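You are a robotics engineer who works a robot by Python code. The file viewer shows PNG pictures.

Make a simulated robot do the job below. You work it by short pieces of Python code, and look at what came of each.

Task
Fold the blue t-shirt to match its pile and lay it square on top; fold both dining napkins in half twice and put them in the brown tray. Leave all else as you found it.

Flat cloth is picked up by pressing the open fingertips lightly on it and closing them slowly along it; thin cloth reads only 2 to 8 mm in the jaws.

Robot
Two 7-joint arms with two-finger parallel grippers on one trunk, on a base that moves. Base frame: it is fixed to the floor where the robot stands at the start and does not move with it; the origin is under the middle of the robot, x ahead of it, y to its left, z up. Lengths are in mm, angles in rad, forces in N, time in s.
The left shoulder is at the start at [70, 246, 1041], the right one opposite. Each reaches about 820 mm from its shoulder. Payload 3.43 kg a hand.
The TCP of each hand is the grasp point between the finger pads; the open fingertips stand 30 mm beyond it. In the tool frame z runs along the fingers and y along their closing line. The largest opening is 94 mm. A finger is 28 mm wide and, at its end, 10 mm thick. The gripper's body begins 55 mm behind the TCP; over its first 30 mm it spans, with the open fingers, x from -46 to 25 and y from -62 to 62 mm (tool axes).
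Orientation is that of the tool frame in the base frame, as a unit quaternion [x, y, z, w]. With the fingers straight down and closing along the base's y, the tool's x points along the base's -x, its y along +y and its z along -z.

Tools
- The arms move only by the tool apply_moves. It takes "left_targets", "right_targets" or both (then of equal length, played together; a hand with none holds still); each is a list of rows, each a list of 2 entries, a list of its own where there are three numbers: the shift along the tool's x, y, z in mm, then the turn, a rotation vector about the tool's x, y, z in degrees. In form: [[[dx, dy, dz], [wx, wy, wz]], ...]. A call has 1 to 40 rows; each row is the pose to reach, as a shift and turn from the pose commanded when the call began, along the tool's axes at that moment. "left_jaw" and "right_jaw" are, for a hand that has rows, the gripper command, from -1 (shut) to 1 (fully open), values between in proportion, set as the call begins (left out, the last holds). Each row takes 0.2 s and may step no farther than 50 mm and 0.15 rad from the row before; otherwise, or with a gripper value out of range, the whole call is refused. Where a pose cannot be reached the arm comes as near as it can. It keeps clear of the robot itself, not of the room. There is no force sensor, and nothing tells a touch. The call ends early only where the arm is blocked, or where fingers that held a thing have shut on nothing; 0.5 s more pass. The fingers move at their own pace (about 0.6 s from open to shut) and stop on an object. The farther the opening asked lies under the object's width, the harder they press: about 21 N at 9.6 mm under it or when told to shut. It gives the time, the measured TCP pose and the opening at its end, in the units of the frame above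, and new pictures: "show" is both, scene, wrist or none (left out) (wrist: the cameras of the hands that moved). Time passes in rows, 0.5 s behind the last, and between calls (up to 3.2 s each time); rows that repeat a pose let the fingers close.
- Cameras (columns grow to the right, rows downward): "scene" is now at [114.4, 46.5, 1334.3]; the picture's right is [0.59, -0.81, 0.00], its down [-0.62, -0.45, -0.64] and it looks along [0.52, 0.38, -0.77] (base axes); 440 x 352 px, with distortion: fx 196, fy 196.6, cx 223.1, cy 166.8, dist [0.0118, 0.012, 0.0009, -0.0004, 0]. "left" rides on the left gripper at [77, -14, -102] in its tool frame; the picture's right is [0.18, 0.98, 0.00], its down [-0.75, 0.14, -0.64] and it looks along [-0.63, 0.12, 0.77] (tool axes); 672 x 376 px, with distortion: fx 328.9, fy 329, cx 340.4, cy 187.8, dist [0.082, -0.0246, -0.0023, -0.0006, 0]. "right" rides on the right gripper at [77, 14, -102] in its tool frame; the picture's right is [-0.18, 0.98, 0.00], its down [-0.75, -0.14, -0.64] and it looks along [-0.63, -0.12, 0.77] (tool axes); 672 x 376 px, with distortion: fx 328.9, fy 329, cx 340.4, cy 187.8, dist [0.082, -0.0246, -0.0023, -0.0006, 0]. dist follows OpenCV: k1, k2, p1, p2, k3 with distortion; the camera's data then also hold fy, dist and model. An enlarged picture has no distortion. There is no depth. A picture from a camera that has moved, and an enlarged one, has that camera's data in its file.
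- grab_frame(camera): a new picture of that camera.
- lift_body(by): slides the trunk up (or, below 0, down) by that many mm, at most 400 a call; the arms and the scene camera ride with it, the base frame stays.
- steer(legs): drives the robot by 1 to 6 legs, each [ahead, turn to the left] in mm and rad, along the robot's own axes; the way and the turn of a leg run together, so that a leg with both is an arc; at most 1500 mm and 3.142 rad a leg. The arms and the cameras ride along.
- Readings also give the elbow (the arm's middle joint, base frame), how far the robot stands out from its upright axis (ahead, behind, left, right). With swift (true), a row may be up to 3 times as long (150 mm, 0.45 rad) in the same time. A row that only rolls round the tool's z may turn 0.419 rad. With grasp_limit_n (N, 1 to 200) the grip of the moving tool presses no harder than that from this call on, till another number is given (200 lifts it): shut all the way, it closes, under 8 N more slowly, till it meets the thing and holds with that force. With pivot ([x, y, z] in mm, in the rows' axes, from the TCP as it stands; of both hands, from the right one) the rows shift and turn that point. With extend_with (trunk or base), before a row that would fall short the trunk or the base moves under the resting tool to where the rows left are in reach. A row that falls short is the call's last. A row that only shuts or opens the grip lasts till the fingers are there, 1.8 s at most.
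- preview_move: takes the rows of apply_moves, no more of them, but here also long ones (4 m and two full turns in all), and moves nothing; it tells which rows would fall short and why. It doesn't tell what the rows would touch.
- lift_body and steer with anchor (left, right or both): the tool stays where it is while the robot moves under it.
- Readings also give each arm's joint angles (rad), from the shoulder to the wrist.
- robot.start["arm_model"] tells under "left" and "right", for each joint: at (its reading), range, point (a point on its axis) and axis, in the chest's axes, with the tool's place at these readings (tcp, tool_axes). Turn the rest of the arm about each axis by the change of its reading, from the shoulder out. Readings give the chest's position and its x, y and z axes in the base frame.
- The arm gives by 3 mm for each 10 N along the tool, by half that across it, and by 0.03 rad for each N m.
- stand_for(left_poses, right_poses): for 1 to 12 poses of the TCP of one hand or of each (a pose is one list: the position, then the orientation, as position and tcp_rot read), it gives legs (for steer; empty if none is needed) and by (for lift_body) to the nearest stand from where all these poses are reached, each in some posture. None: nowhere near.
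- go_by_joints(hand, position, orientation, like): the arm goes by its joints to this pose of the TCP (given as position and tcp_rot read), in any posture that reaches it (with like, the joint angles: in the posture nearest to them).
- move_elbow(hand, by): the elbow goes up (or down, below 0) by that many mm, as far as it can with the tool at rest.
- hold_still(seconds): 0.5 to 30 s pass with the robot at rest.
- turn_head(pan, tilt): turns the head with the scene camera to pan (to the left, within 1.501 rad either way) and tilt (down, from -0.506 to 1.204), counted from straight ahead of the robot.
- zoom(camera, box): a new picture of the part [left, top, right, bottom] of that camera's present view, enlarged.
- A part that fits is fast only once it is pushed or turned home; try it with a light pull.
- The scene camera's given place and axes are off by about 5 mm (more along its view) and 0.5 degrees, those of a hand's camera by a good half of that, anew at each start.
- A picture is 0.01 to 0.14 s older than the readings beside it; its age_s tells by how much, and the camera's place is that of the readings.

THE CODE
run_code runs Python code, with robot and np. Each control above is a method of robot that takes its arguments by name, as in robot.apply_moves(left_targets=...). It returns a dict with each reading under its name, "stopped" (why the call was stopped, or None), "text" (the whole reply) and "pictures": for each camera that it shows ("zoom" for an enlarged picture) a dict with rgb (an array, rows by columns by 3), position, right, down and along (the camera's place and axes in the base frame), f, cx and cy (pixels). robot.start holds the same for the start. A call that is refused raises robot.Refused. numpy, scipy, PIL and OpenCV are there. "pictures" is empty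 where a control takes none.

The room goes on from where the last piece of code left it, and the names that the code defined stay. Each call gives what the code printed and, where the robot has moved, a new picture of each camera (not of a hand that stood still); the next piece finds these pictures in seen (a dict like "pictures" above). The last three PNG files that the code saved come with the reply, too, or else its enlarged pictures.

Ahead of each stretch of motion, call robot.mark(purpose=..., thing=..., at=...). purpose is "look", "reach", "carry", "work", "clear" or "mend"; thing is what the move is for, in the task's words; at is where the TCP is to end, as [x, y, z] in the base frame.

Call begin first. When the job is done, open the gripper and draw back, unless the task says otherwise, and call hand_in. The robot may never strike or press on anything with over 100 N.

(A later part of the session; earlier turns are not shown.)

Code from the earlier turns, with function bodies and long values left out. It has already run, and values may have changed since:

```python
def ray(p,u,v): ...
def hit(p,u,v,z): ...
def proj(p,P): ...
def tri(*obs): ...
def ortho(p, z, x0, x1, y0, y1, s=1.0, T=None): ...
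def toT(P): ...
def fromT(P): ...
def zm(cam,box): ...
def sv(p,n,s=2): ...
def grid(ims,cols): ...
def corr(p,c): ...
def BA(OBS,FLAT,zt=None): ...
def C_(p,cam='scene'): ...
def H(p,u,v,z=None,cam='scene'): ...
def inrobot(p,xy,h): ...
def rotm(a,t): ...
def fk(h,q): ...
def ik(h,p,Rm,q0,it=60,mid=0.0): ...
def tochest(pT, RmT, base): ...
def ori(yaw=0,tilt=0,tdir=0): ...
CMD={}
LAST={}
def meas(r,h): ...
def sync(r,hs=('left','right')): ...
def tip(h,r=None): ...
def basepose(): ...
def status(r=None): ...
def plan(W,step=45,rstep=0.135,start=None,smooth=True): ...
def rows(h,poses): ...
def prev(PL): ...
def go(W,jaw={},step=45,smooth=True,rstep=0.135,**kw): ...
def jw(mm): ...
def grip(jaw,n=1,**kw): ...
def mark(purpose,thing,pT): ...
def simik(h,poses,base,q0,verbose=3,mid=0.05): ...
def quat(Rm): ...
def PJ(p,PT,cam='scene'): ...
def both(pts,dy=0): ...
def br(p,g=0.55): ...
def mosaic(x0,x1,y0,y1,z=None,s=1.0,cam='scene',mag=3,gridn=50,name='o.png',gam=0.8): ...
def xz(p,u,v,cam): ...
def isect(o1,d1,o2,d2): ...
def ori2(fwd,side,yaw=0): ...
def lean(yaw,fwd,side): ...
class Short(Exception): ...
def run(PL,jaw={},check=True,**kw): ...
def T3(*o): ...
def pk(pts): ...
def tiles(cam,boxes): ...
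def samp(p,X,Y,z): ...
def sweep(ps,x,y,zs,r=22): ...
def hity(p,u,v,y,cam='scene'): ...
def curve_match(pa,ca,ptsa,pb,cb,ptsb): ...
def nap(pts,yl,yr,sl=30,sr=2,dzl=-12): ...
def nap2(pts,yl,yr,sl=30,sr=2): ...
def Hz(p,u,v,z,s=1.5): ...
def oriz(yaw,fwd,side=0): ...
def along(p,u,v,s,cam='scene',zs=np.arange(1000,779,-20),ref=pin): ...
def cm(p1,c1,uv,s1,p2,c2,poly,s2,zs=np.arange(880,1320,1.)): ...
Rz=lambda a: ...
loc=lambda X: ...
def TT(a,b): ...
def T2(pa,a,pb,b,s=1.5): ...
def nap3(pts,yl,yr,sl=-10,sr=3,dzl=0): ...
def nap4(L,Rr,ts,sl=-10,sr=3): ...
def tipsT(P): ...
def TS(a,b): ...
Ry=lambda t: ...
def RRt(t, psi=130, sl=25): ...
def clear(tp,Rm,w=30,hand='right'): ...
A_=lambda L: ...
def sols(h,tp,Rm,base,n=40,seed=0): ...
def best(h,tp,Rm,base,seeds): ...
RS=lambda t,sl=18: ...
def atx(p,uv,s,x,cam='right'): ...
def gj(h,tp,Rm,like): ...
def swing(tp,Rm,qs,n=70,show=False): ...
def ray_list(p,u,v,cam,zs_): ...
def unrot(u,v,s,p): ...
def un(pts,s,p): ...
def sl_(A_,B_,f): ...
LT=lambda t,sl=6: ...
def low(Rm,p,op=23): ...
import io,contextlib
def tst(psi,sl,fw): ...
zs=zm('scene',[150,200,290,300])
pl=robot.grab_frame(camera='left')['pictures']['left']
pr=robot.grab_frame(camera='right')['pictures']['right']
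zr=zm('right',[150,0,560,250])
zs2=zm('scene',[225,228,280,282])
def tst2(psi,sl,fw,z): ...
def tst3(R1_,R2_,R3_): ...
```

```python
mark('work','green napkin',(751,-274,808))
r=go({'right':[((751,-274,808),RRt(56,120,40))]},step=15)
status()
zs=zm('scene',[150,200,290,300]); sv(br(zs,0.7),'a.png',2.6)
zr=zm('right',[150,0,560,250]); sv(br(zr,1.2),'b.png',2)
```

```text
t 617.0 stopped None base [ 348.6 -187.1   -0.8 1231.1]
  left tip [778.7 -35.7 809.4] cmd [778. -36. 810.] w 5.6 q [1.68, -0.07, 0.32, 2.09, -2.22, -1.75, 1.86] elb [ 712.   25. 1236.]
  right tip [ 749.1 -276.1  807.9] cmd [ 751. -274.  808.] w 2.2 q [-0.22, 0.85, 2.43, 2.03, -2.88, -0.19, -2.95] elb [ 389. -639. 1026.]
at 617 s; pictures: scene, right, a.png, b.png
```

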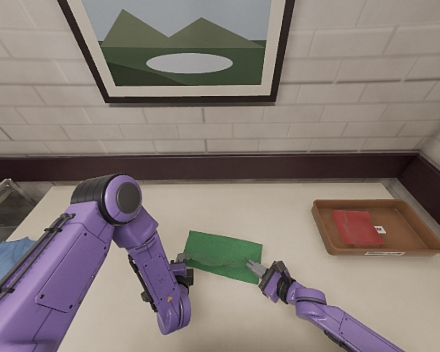

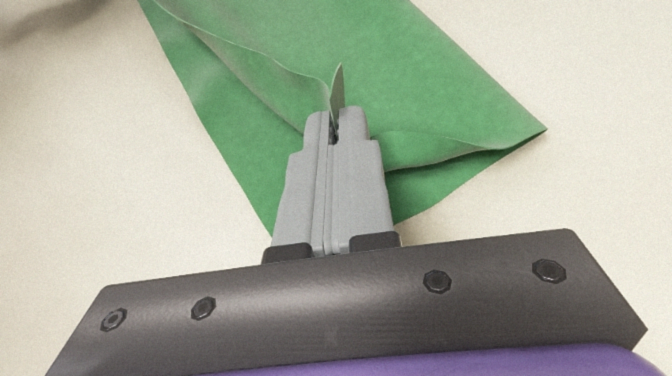

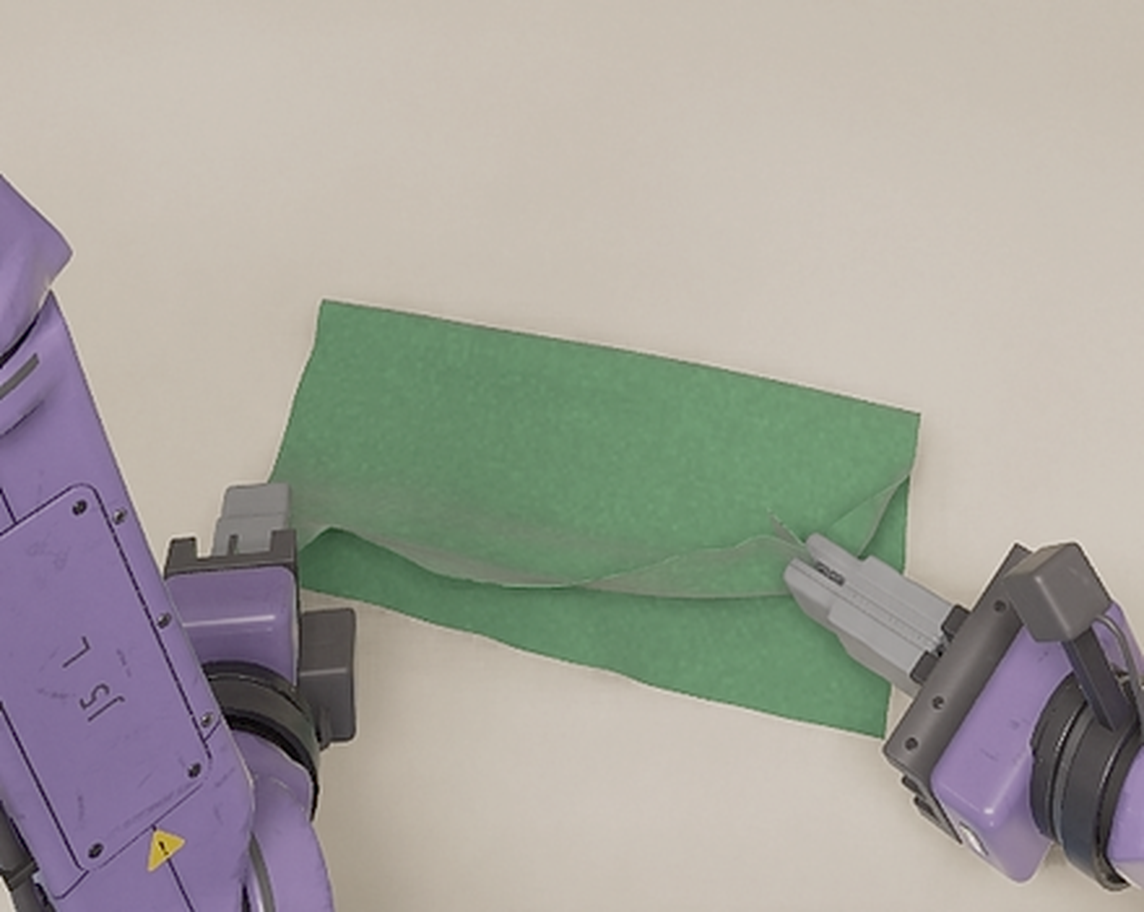

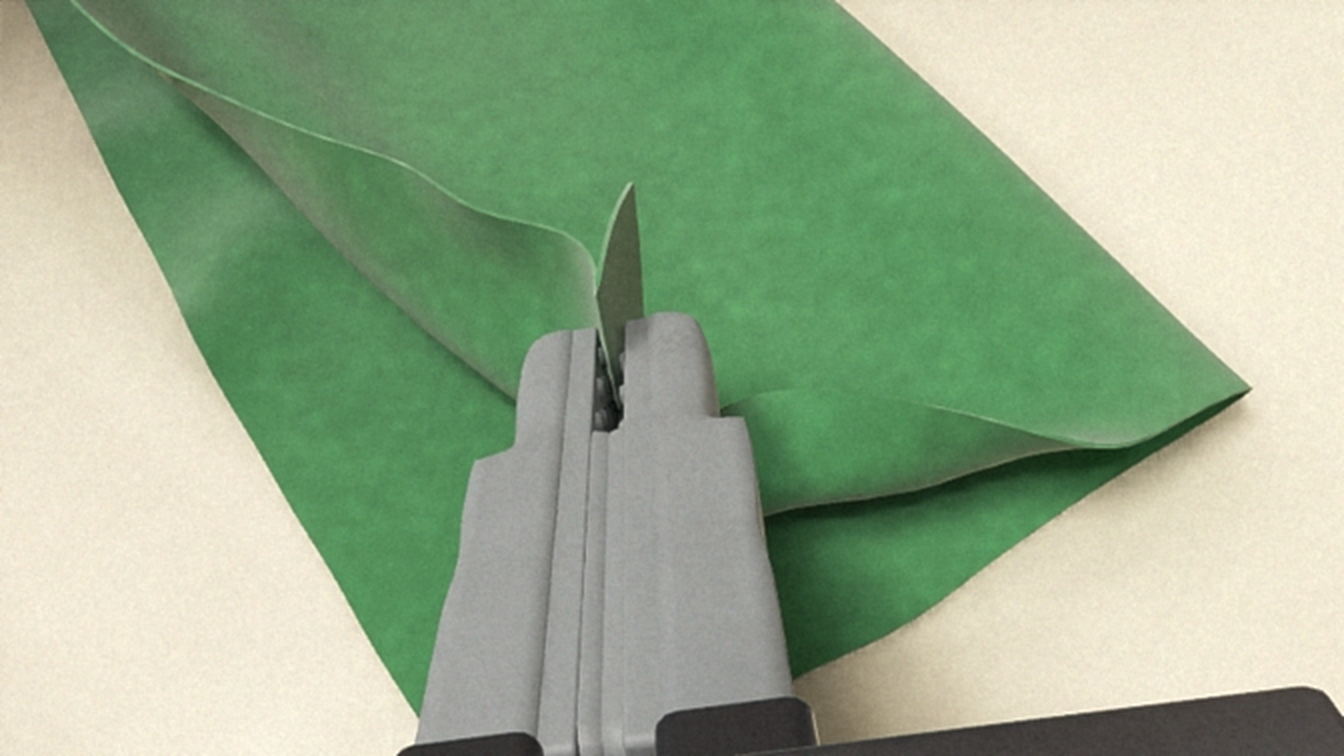

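```python
mark('clear','green napkin',(715,-300,845))
r=go({'right':[((741,-274,810),RRt(54,118,42)),((724,-282,822),RRt(49,115,42)),((712,-305,850),RRt(40,110,42))]},jaw={'right':jw(24)},step=15)
status()
zs=zm('scene',[150,200,290,300]); sv(br(zs,0.7),'a.png',2.6)
```

```text
t 619.1 stopped None base [ 348.4 -187.    -0.8 1232.1]
  left tip [778.7 -35.7 809.7] cmd [778. -36. 810.] w 5.6 q [1.68, -0.07, 0.32, 2.09, -2.22, -1.75, 1.86] elb [ 712.   25. 1236.]
  right tip [ 709.7 -307.2  850.2] cmd [ 712. -305.  850.] w 24.2 q [-0.06, 1.24, 2.31, 2.27, -2.54, -0.3, -2.57] elb [ 424. -701. 1115.]
at 619 s; pictures: scene, right, a.png
```

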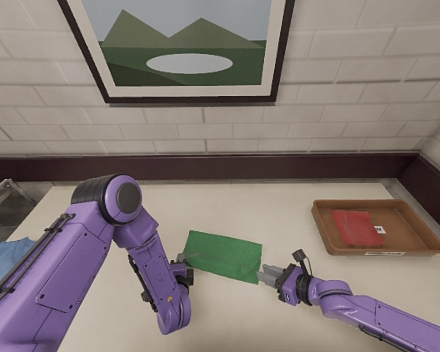

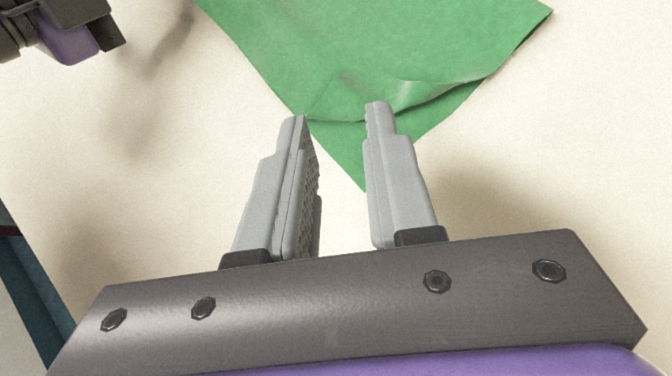

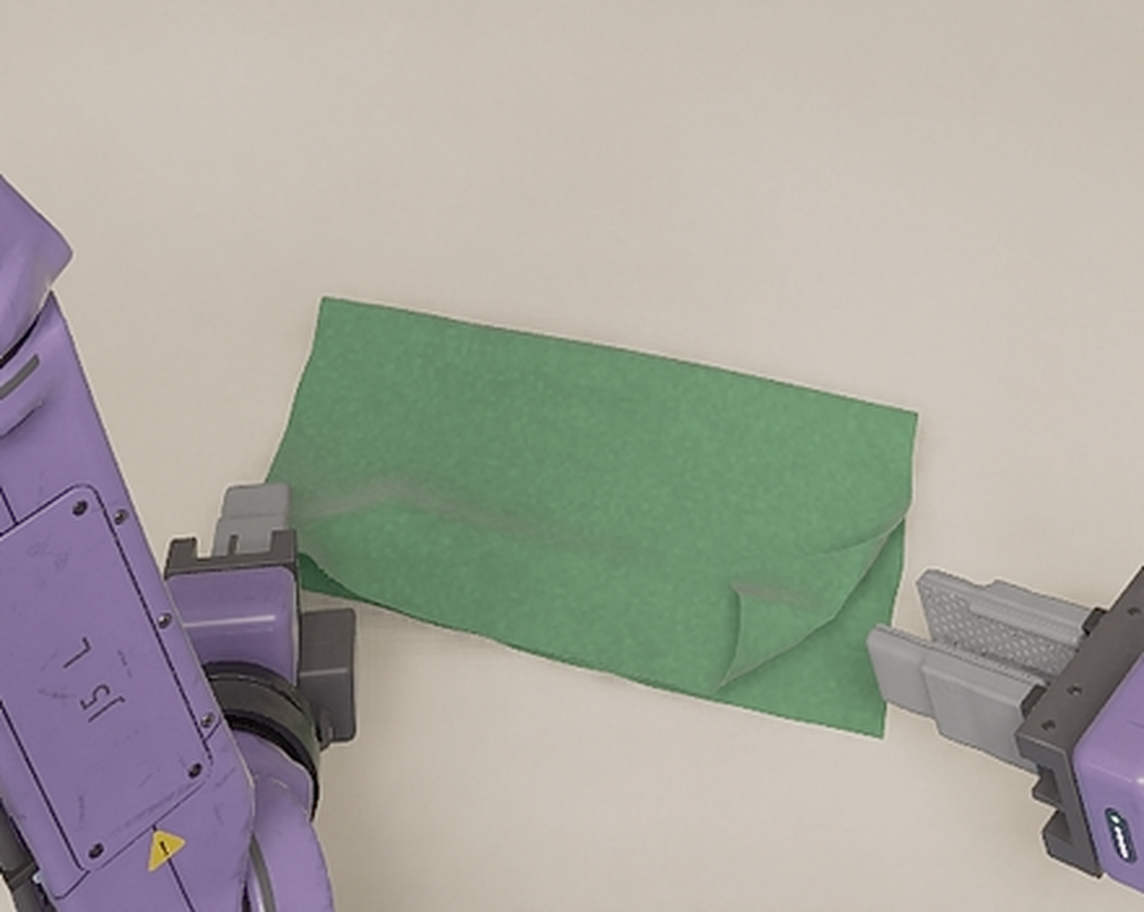

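```python
zs2=zm('scene',[222,240,272,290]); sv(br(zs2,0.8),'a.png',2.4)
zr=zm('right',[270,20,560,200]); sv(br(zr,1.3),'b.png',2)
```

```text
at 619 s; pictures: a.png, b.png
```

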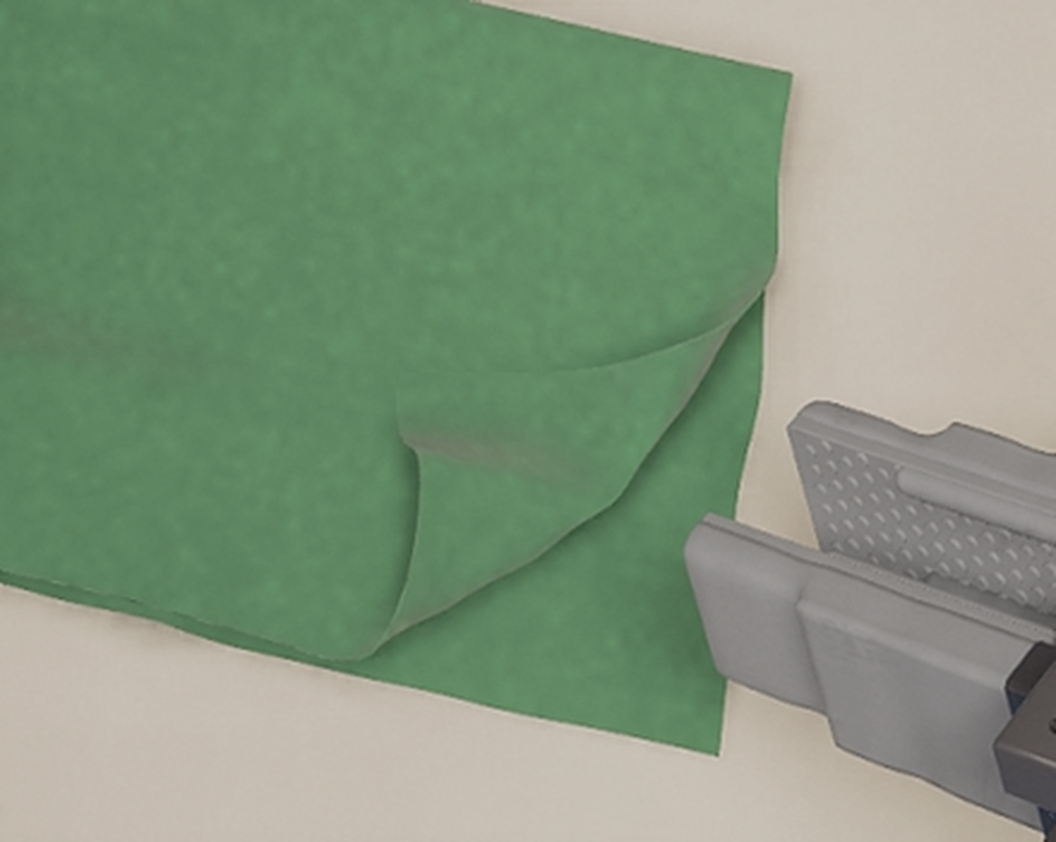

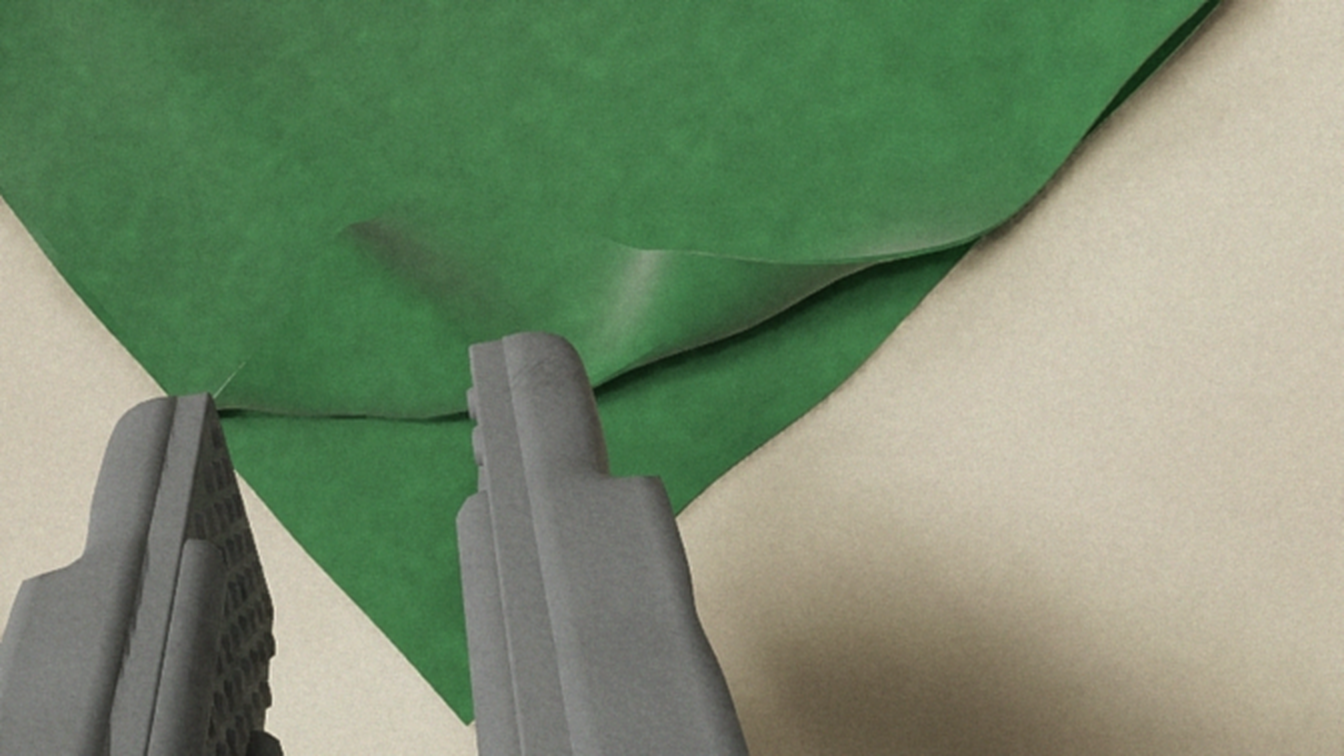

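```python
import cv2
def enh(p,box=None,s=2,sig=1.2):
    g=p['rgb'].astype(np.float32)
    if box is not None: g=g[box[1]:box[3],box[0]:box[2]]
    g=cv2.GaussianBlur(g.mean(2),(0,0),sig)
    lo,hi=np.percentile(g,[3,80]); g=np.clip((g-lo)/(hi-lo),0,1)
    return (255*np.dstack([g]*3)).astype(np.uint8)
zr2=zm('right',[290,30,470,135]); zs3=zm('scene',[230,250,266,280])
sv(enh(zr2),'a.png',2); sv(enh(zs3),'b.png',2.4)
```

```text
at 619 s; pictures: a.png, b.png
```

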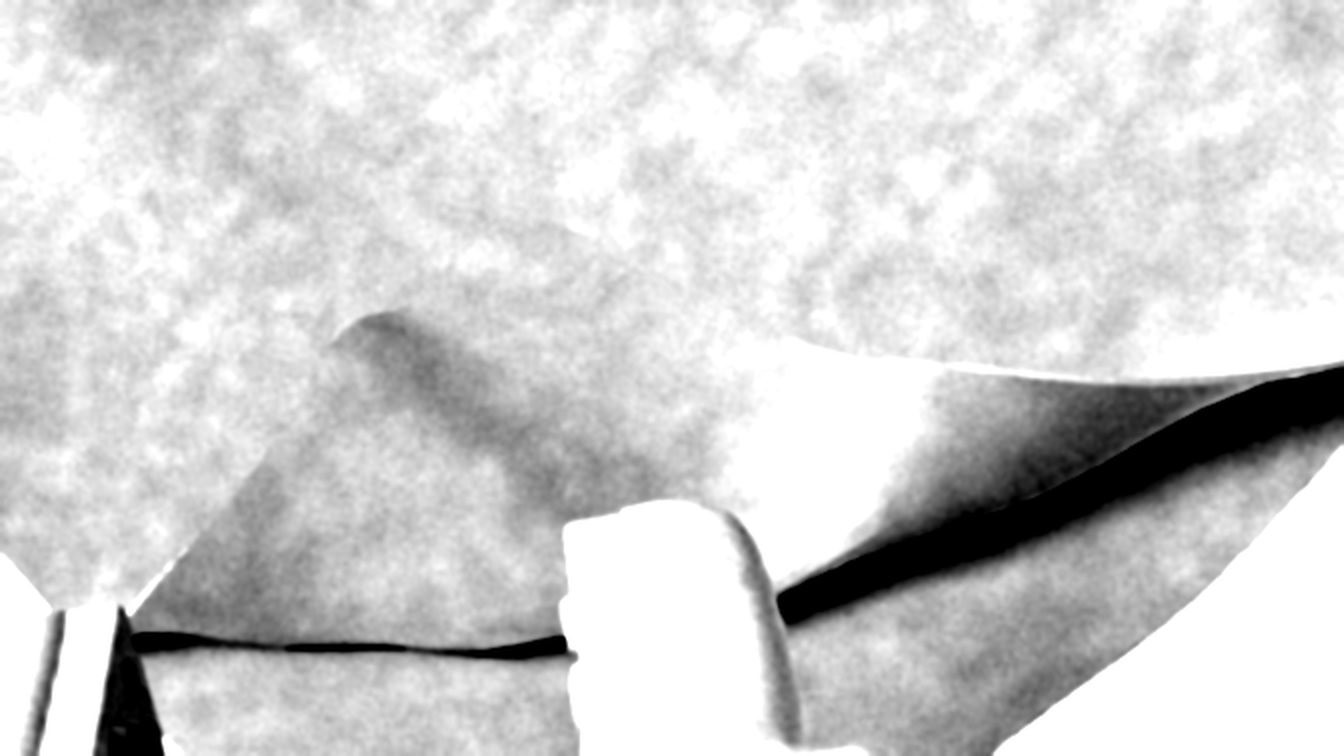

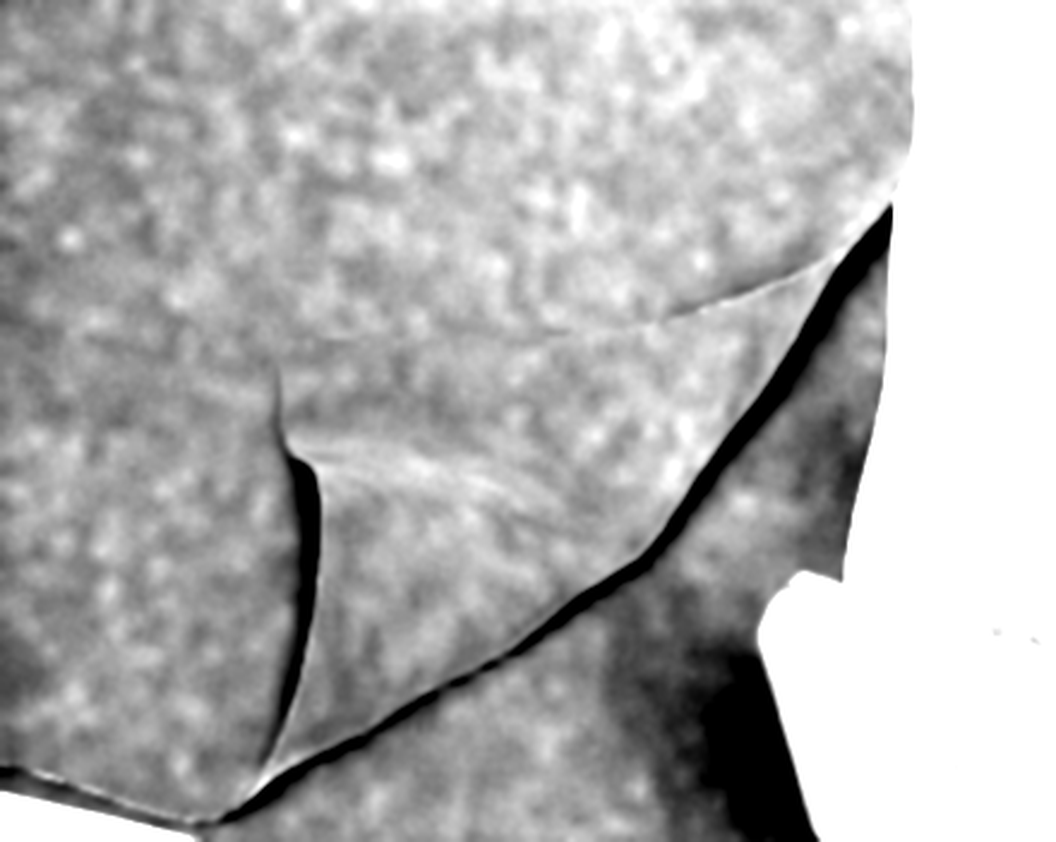

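```python
eB_r=[(135,610),(200,545),(270,465),(335,340),(365,318),(400,310),(430,300)]
eA_r=[(500,205),(580,232),(700,295),(800,342),(900,363),(1000,374),(1150,382),(1250,374),(1344,362)]
Z=np.arange(780,830,.25)
for uv in [(275,765),(305,670),(320,560),(322,490),(312,465),(288,445)]:
    print('eB',uv,cm(zs3,'scene',uv,2.4,zr2,'right',eB_r,2,zs=Z))
for uv in [(290,340),(420,338),(550,335),(660,322),(750,292),(830,262)]:
    print('eA',uv,cm(zs3,'scene',uv,2.4,zr2,'right',eA_r,2,zs=Z))
print('corner',Hz(zs3,277,340,786,2.4))
for n,uv,z in [('cre0',(215,820),785),('cre1',(500,660),787),('cre2',(650,555),787),('cre3',(890,205),787)]: print(n,Hz(zs3,*uv,z,2.4))
for n,uv,z in [('FR',(792,73),787),('BR',(718,755),783),('B',(0,583),783)]: print(n,Hz(zs2,*uv,z,2.4))
print('FL',Hz(zs,324,297,788,2.6))
```

```text
eB (275, 765) (np.float64(1.15213750798008), array([ 712., -241.,  790.]), array([142., 603.]))
eB (305, 670) (np.float64(0.9950301707484247), array([ 722., -245.,  792.]), array([219., 523.]))
eB (320, 560) (np.float64(2.247514094967015), array([ 733., -248.,  795.]), array([295., 418.]))
eB (322, 490) (np.float64(0.7491571154463377), array([ 741., -249.,  797.]), array([337., 338.]))
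eB (312, 465) (np.float64(0.42666330382949225), array([ 745., -248.,  793.]), array([376., 316.]))
eB (288, 445) (np.float64(0.5049586478383997), array([ 751., -246.,  784.]), array([428., 301.]))
eA (290, 340) (np.float64(17.69161153037644), array([ 765., -247.,  780.]), array([533., 216.]))
eA (420, 338) (np.float64(2.7226270066260763), array([ 760., -263.,  795.]), array([577., 231.]))
eA (550, 335) (np.float64(0.40523664828927564), array([ 756., -278.,  804.]), array([659., 273.]))
eA (660, 322) (np.float64(0.7134026281251196), array([ 764., -295.,  787.]), array([921., 365.]))
eA (750, 292) (np.float64(0.4175738375998634), array([ 766., -306.,  791.]), array([1041.,  376.]))
eA (830, 262) (np.float64(0.44414526248347647), array([ 768., -316.,  795.]), array([1157.,  381.]))
corner [ 763. -245.  786.]
cre0 [ 707. -233.  785.]
cre1 [ 724. -270.  787.]
cre2 [ 736. -290.  787.]
cre3 [ 778. -327.  787.]
FR [ 827. -341.  787.]
BR [ 690. -305.  783.]
B [ 724. -161.  783.]
FL [891. -50. 788.]
at 619 s; pictures: none, as the robot has not moved
```

```python
Wl=[((765,-34,819),LT(56)),((746,-31,838),LT(52)),((800,-45,890),Rz(-6)@LT(25,3)),((925,-80,900),ori(-103,0,0))]
Wr=[((712,-315,862),RRt(38,100,40)),((720,-335,885),RRt(38,80,36)),((750,-370,915),RRt(38,40,26)),((790,-400,930),RS(40))]
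W={'left':Wl,'right':Wr}
PL=plan(W,step=35); print(prev(PL)['text'])
print(LAST.keys() if isinstance(LAST,dict) else type(LAST))
```

```text
15 rows: every row is in reach
every row is in reach
dict_keys(['stopped', 'text', 'clock', 'left_position', 'left_tcp_rot', 'left_width', 'left_joint angles', 'left_elbow', 'right_position', 'right_tcp_rot', 'right_width', 'right_joint angles', 'right_elbow', 'trunk travel left (down, up)', 'robot x, y, heading', 'stands out', 'chest position', 'chest axes', 'head pan, tilt', "left joints allow a turn about the tool's z of", "right joints allow a turn about the tool's z of", 'right hand out of reach, approached as far as the arm can'])
at 619 s; pictures: scene
```

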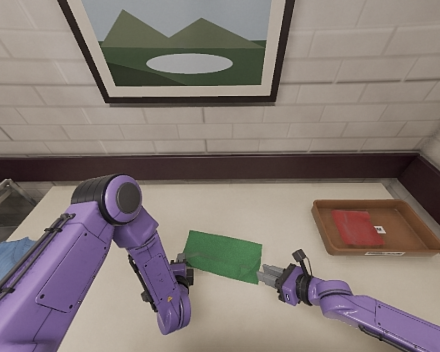

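```python
Wl=[((765,-34,819),LT(56)),((746,-31,838),LT(52)),((765,-50,868),Rz(-6)@LT(27,3)),((795,-80,862),ori(-103,0,0))]
W={'left':Wl,'right':Wr}
mark('clear','green napkin',(795,-80,862))
r=grip({'left':jw(26)})
r=go(W,step=35)
status()
zs=zm('scene',[150,200,290,300]); sv(br(zs,0.7),'a.png',2.6)
```

```text
t 623.8 stopped None base [ 348.1 -186.9   -0.8 1231.6]
  left tip [794.4 -79.2 862.1] cmd [795. -80. 862.] w 25.7 q [2.07, 0.21, 0.53, 1.85, -0.93, -0.73, -0.46] elb [ 687.   99. 1345.]
  right tip [ 787.6 -401.7  930.2] cmd [ 790. -400.  930.] w 24.2 q [0.47, 1.45, 2.15, 2.42, -2.35, -0.82, -0.21] elb [ 451. -720. 1187.]
at 624 s; pictures: scene, right, left, a.png
```

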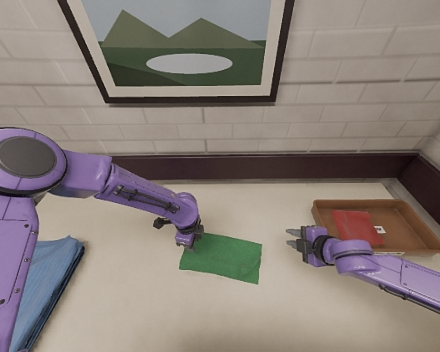

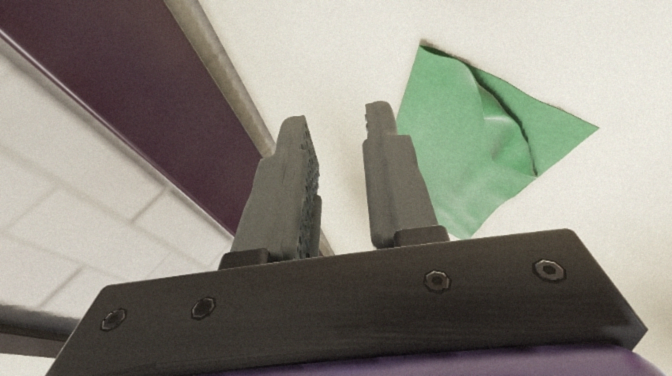

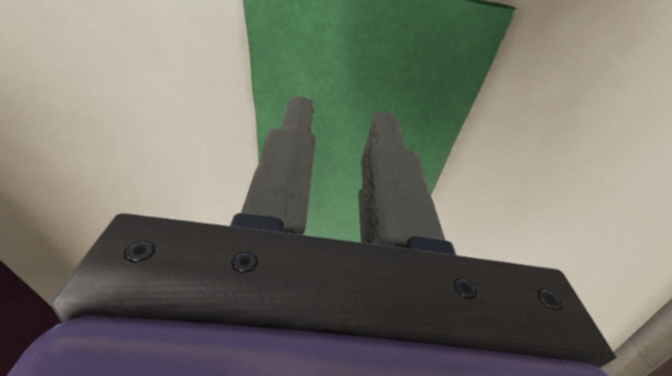

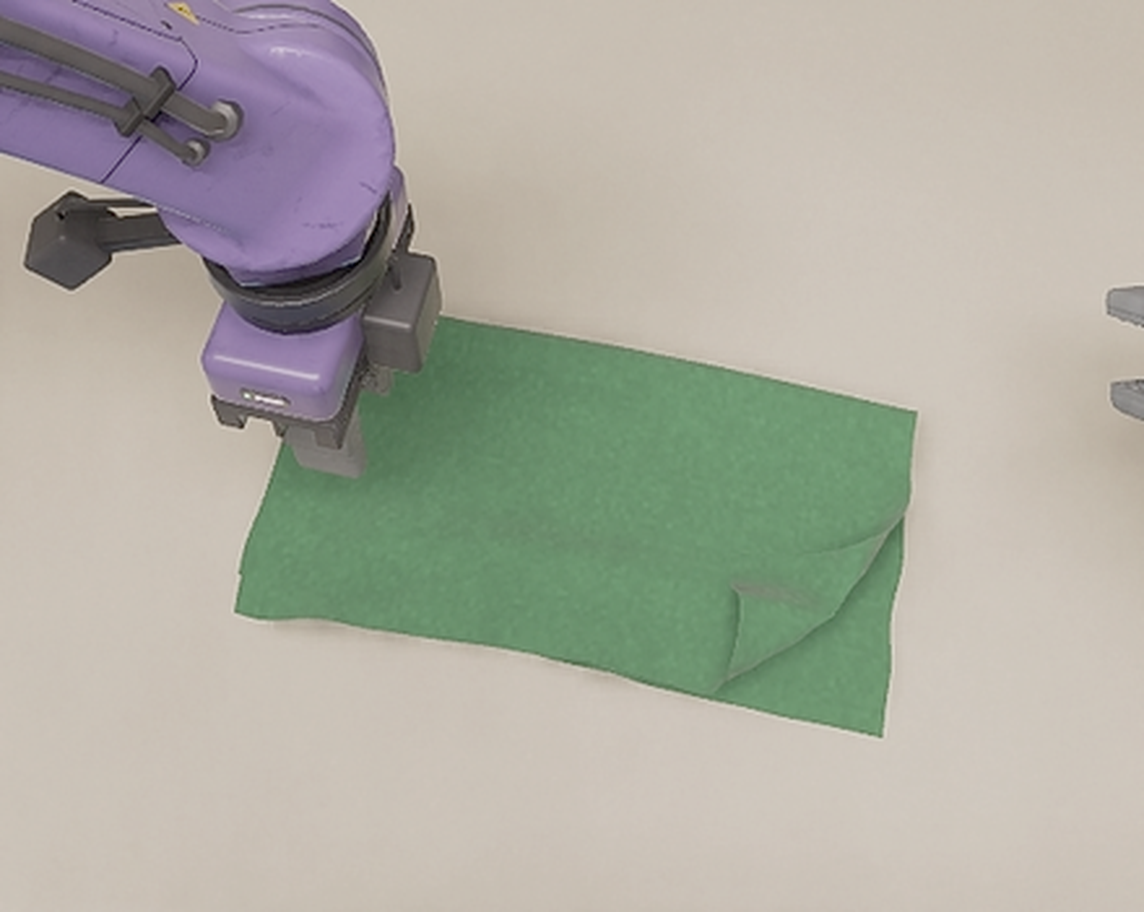

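```python
zs2=zm('scene',[172,236,222,280]); sv(br(zs2,0.8),'a.png',2.4)
print('TL top',Hz(zs,235,612,784,2.6),'BL bottom',Hz(zs,238,573,783,2.6))
pl=robot.grab_frame(camera='left')['pictures']['left']
print('FL',np.round(H(pl,516,8,786,'left')), [np.round(H(pl,u,v,784,'left')) for u,v in [(244,2),(250,80),(258,150),(433,190),(470,100)]])
print(LAST['stands out'])
```

```text
TL top [743. -26. 784.] BL bottom [760. -25. 783.]
FL [892. -51. 786.] [array([742., -42., 784.]), array([735., -85., 784.]), array([ 729., -138.,  784.]), array([ 867., -184.,  784.]), array([ 880., -105.,  784.])]
[500.0, 270.0, 360.0, 600.0]
at 624 s; pictures: a.png
```

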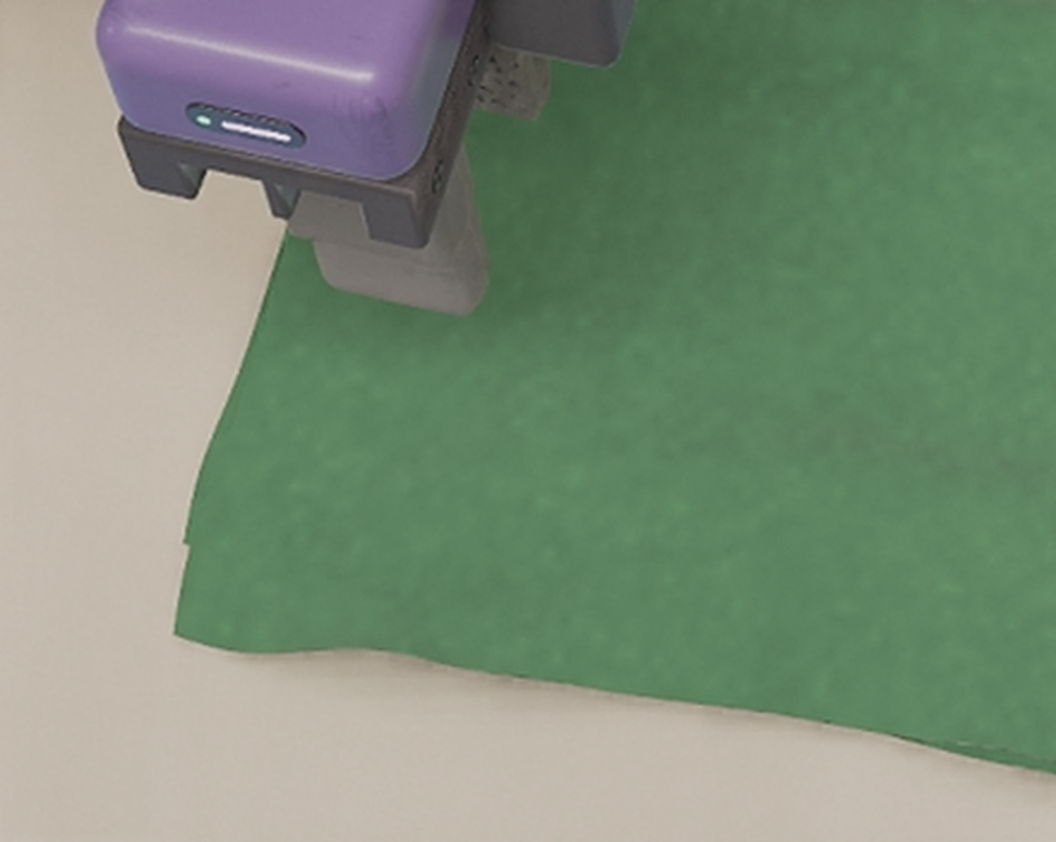

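```python
mark('reach','green napkin',(795,-80,862))
r=robot.steer(legs=[[-152,0]],anchor='left'); sync(r); status()
print(r['stopped'], CMD['left'][0] if isinstance(CMD,dict) else CMD)
```

```text
t 630.1 stopped stopped in leg 1: the robot was blocked (the scanner: something stands in an arm's way); the commanded pose is now the measured one base [ 215.3 -185.2   -0.7 1231.6]
  left tip [792.9 -78.  861.9] cmd [792.9 -78.  861.9] w 25.7 q [1.81, 0.17, 0.66, 1.23, -0.65, -1.05, -0.78] elb [ 575.   87. 1277.]
  right tip [ 655.4 -398.7  930.3] cmd [ 655.4 -398.7  930.3] w 24.2 q [0.47, 1.45, 2.15, 2.42, -2.35, -0.82, -0.21] elb [ 320. -718. 1187.]
stopped in leg 1: the robot was blocked (the scanner: something stands in an arm's way); the commanded pose is now the measured one [792.9 -78.  891.9]
at 630 s; pictures: scene, right
```

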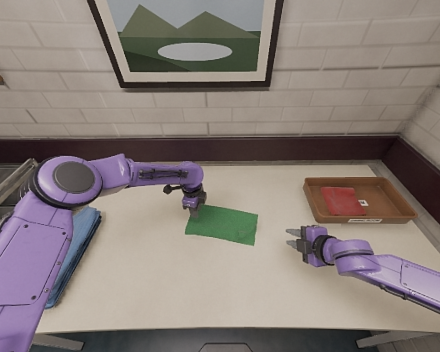

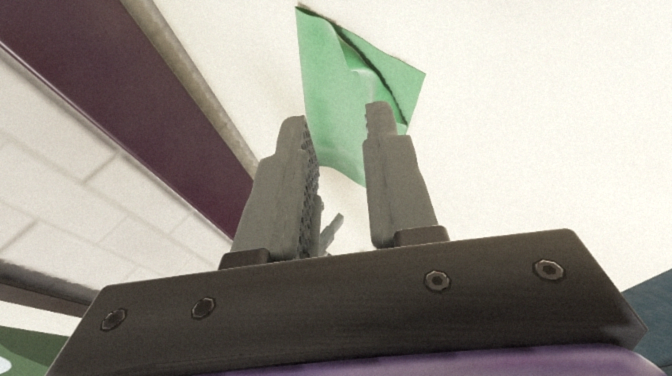

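```python
print(r['text'])
```

```text
clock: 630.1
left_position: [594.1, 530.9, 891.9]
left_tcp_rot: [0.466, 0.885, 0.0, 0.001]
left_width: 25.7
left_joint angles: [1.806, 0.168, 0.663, 1.232, -0.651, -1.051, -0.782]
left_elbow: [325.0, 482.0, 1277.0]
right_position: [731.7, 192.9, 952.3]
right_tcp_rot: [0.886, -0.285, -0.015, -0.365]
right_width: 24.2
right_joint angles: [0.473, 1.454, 2.152, 2.417, -2.347, -0.824, -0.208]
right_elbow: [745.0, -250.0, 1187.0]
trunk travel left (down, up): [-812.0, 28.0]
robot x, y, heading: [277.7, 30.3, 0.814]
stands out: [640.0, 270.0, 350.0, 600.0]
chest position: [282.1, 33.1, 1231.6]
chest axes: [[0.6857, 0.7279, -0.0002], [-0.7279, 0.6857, 0.0001], [0.0002, 0.0, 1.0]]
head pan, tilt: [0.002, 0.75]
stopped in leg 1: the robot was blocked (the scanner: something stands in an arm's way); the commanded pose is now the measured one
at 630 s; pictures: none, as the robot has not moved
```

```python
print(basepose())
```

```text
(np.float64(215.31152463114182), np.float64(-185.24839367998098), np.float64(-0.012043907578189739), np.float64(1231.6))
at 630 s; pictures: none, as the robot has not moved
```

```python
bp=basepose(); q0=np.array(LAST['right_joint angles'])
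scoop=[((620,-265,915),RS(46)),((520,-178,875),RS(56)),((425,-157,846),RS(63)),((405,-147,764),RS(76)),((456,-129,772),RS(76)),((433,-129,790),RS(76)),((440,-129,820),RS(68)),((480,-132,872),RS(55)),((545,-134,895),RS(50)),((615,-142,970),RS(32)),((675,-165,1070),RS(10)),((690,-215,1150),RS(0,20))]
out=simik('right',A_(scoop),bp,q0)
print(out)
```

```text
right 0 [ 620. -265.  915.] q [0.47, 0.89, 1.91, 2.33, -2.77, -1.28, 0.12] err 0.0 0.0 elb [ 171. -454. -177.]
right 3 [ 405. -147.  764.] q [0.67, -0.1, 0.56, 1.57, -2.72, -2.52, 1.75] err 0.0 0.0 elb [ 229. -201. -239.]
right 6 [ 440. -129.  820.] q [0.96, -0.15, 0.64, 1.86, -2.47, -2.47, 1.75] err 0.0 0.0 elb [ 288. -185. -183.]
right 9 [ 615. -142.  970.] q [1.9, 0.23, 0.99, 2.16, -2.05, -1.09, 0.92] err 0.0 0.0 elb [ 347. -288.   78.]
right 11 [ 690. -215. 1150.] q [2.12, 0.54, 1.21, 1.75, -0.57, -1.34, -0.16] err 0.0 0.0 elb [ 299. -373.  128.]
(array([ 2.1,  0.5,  1.2,  1.8, -0.6, -1.3, -0.2]), np.float64(5.7720895333995825))
at 630 s; pictures: none, as the robot has not moved
```

```python
RP=ori(-102,0,0)
W={'left':[((804,-88,820),RP),((808,-91,792),RP),((808,-91,779.3),RP)],'right':[((650,-360,928),RS(42)),((645,-330,925),RS(44)),((642,-315,924),RS(45))]}
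mark('reach','green napkin',(808,-91,779.3))
r=go(W,jaw={'left':jw(80),'right':jw(48)},step=18)
status()
zs=zm('scene',[150,170,290,270]); sv(br(zs,0.7),'a.png',2.4)
```

```text
t 632.0 stopped None base [ 214.5 -185.6   -0.7 1231.4]
  left tip [807.9 -91.1 781.9] cmd [808.  -91.  779.3] w 80.3 q [1.54, 0.04, 0.66, 0.89, -0.63, -1.04, -0.87] elb [ 577.   50. 1199.]
  right tip [ 641.4 -315.   924.9] cmd [ 642. -315.  924.] w 48.4 q [0.4, 1.13, 2.09, 2.45, -2.63, -1.15, 0.02] elb [ 350. -685. 1103.]
at 632 s; pictures: scene, right, left, a.png
```

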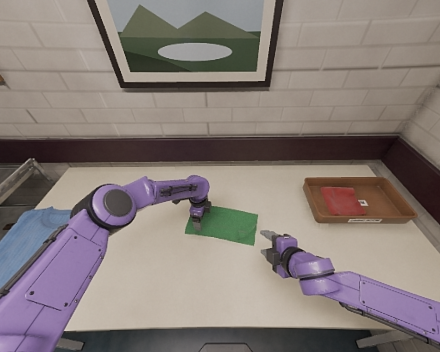

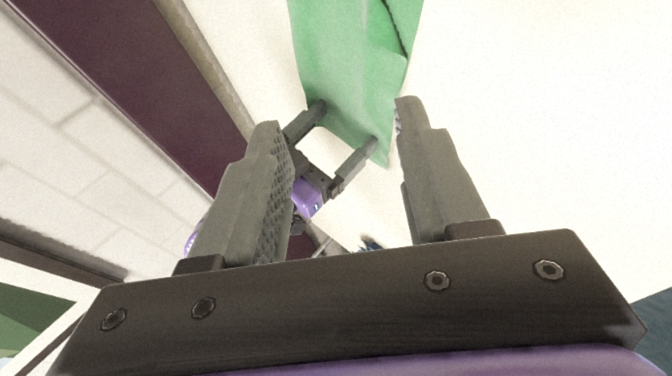

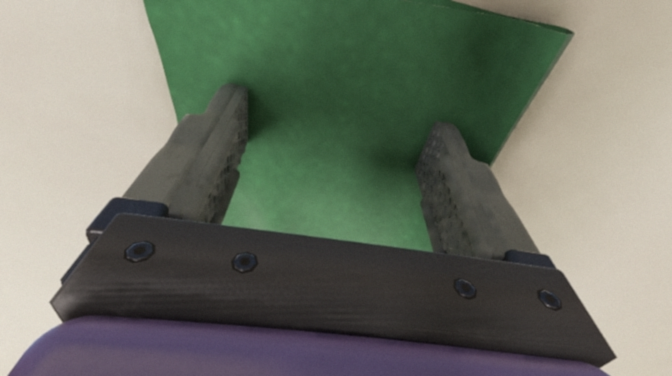

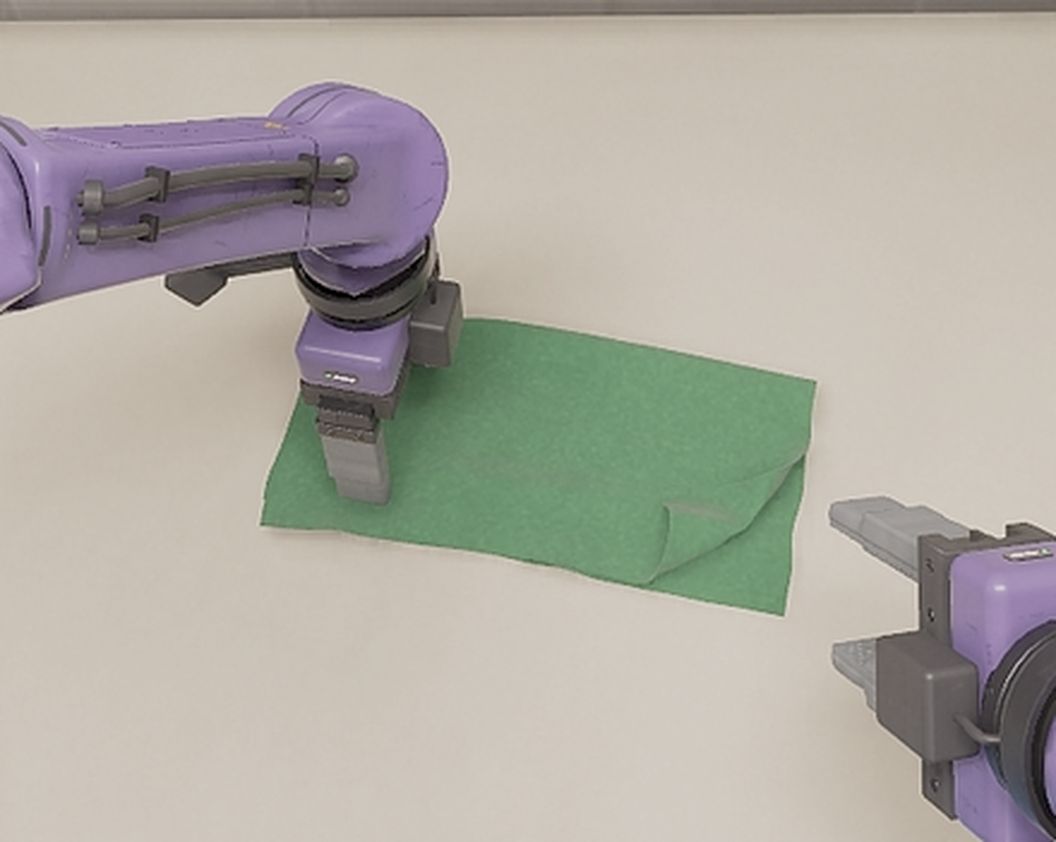

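```python
zc=779.4
W={'left':[((752,-52,zc),ori(-79)),((678,-43,zc),ori(-53)),((604,-66,zc),ori(-28)),((535,-103,zc),ori(-10)),((472,-130,zc),ori(0))]}
PL=plan(W,step=25); print(prev(PL)['text']); print([round(a[0][2]-30,1) for a in PL['left']])
mark('carry','green napkin',(472,-130,zc))
r=go(W,step=25)
status()
zs=zm('scene',[140,210,300,352]); sv(br(zs,0.7),'a.png',2.4)
```

```text
16 rows: every row is in reach
every row is in reach
[np.float64(779.3), np.float64(779.4), np.float64(779.4), np.float64(779.4), np.float64(779.4), np.float64(779.4), np.float64(779.4), np.float64(779.4), np.float64(779.4), np.float64(779.4), np.float64(779.4), np.float64(779.4), np.float64(779.4), np.float64(779.4), np.float64(779.4), np.float64(779.4)]
t 636.1 stopped None base [ 215.2 -185.1   -0.7 1231.6]
  left tip [ 473.2 -130.3  781.7] cmd [ 472.  -130.   779.4] w 80.3 q [1.9, -0.15, 0.55, 2.15, -1.82, -0.59, 2.52] elb [ 565.   -2. 1299.]
  right tip [ 641.7 -315.   924.2] cmd [ 642. -315.  924.] w 48.4 q [0.4, 1.14, 2.09, 2.45, -2.64, -1.14, 0.02] elb [ 350. -685. 1104.]
at 636 s; pictures: scene, left, a.png
```

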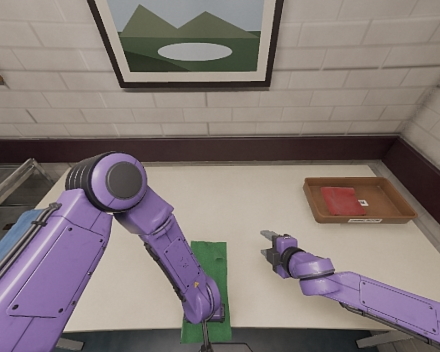

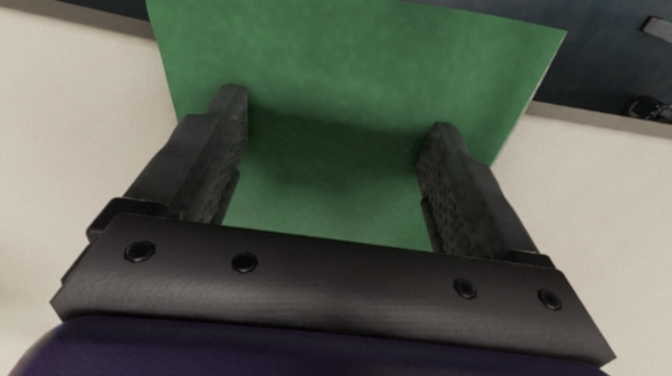

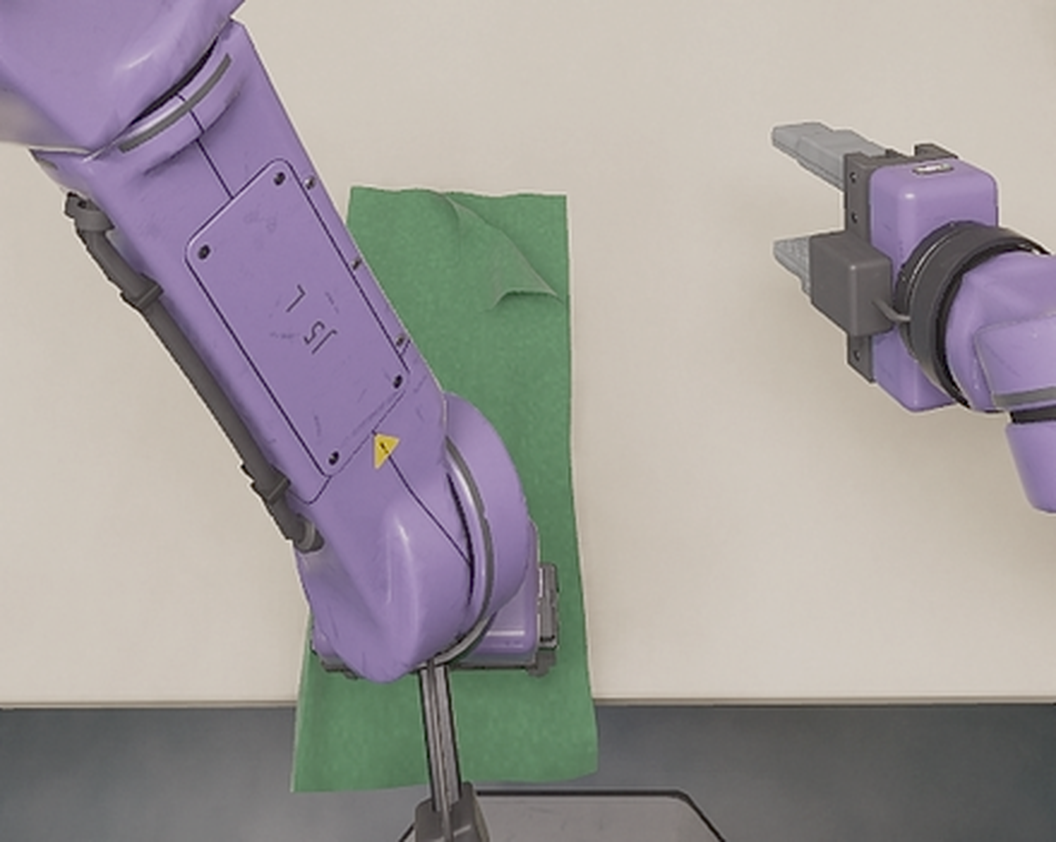

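```python
W={'left':[((473,-130,815),ori(0)),((540,-45,920),ori(-20)),((650,95,1030),ori(-45))]}
mark('clear','green napkin',(650,95,1030))
r=go(W,step=45)
status()
zs=zm('scene',[150,225,280,352]); sv(br(zs,0.7),'a.png',2.6)
```

```text
t 638.8 stopped None base [ 215.4 -185.    -0.7 1232. ]
  left tip [ 649.9   94.8 1030.4] cmd [ 650.   95. 1030.] w 80.3 q [2.65, 0.9, 0.38, 2.1, -0.77, -1.32, 0.31] elb [ 405.  280. 1385.]
  right tip [ 641.7 -314.9  924.1] cmd [ 642. -315.  924.] w 48.4 q [0.4, 1.14, 2.09, 2.45, -2.64, -1.14, 0.02] elb [ 350. -685. 1104.]
at 639 s; pictures: scene, left, a.png
```

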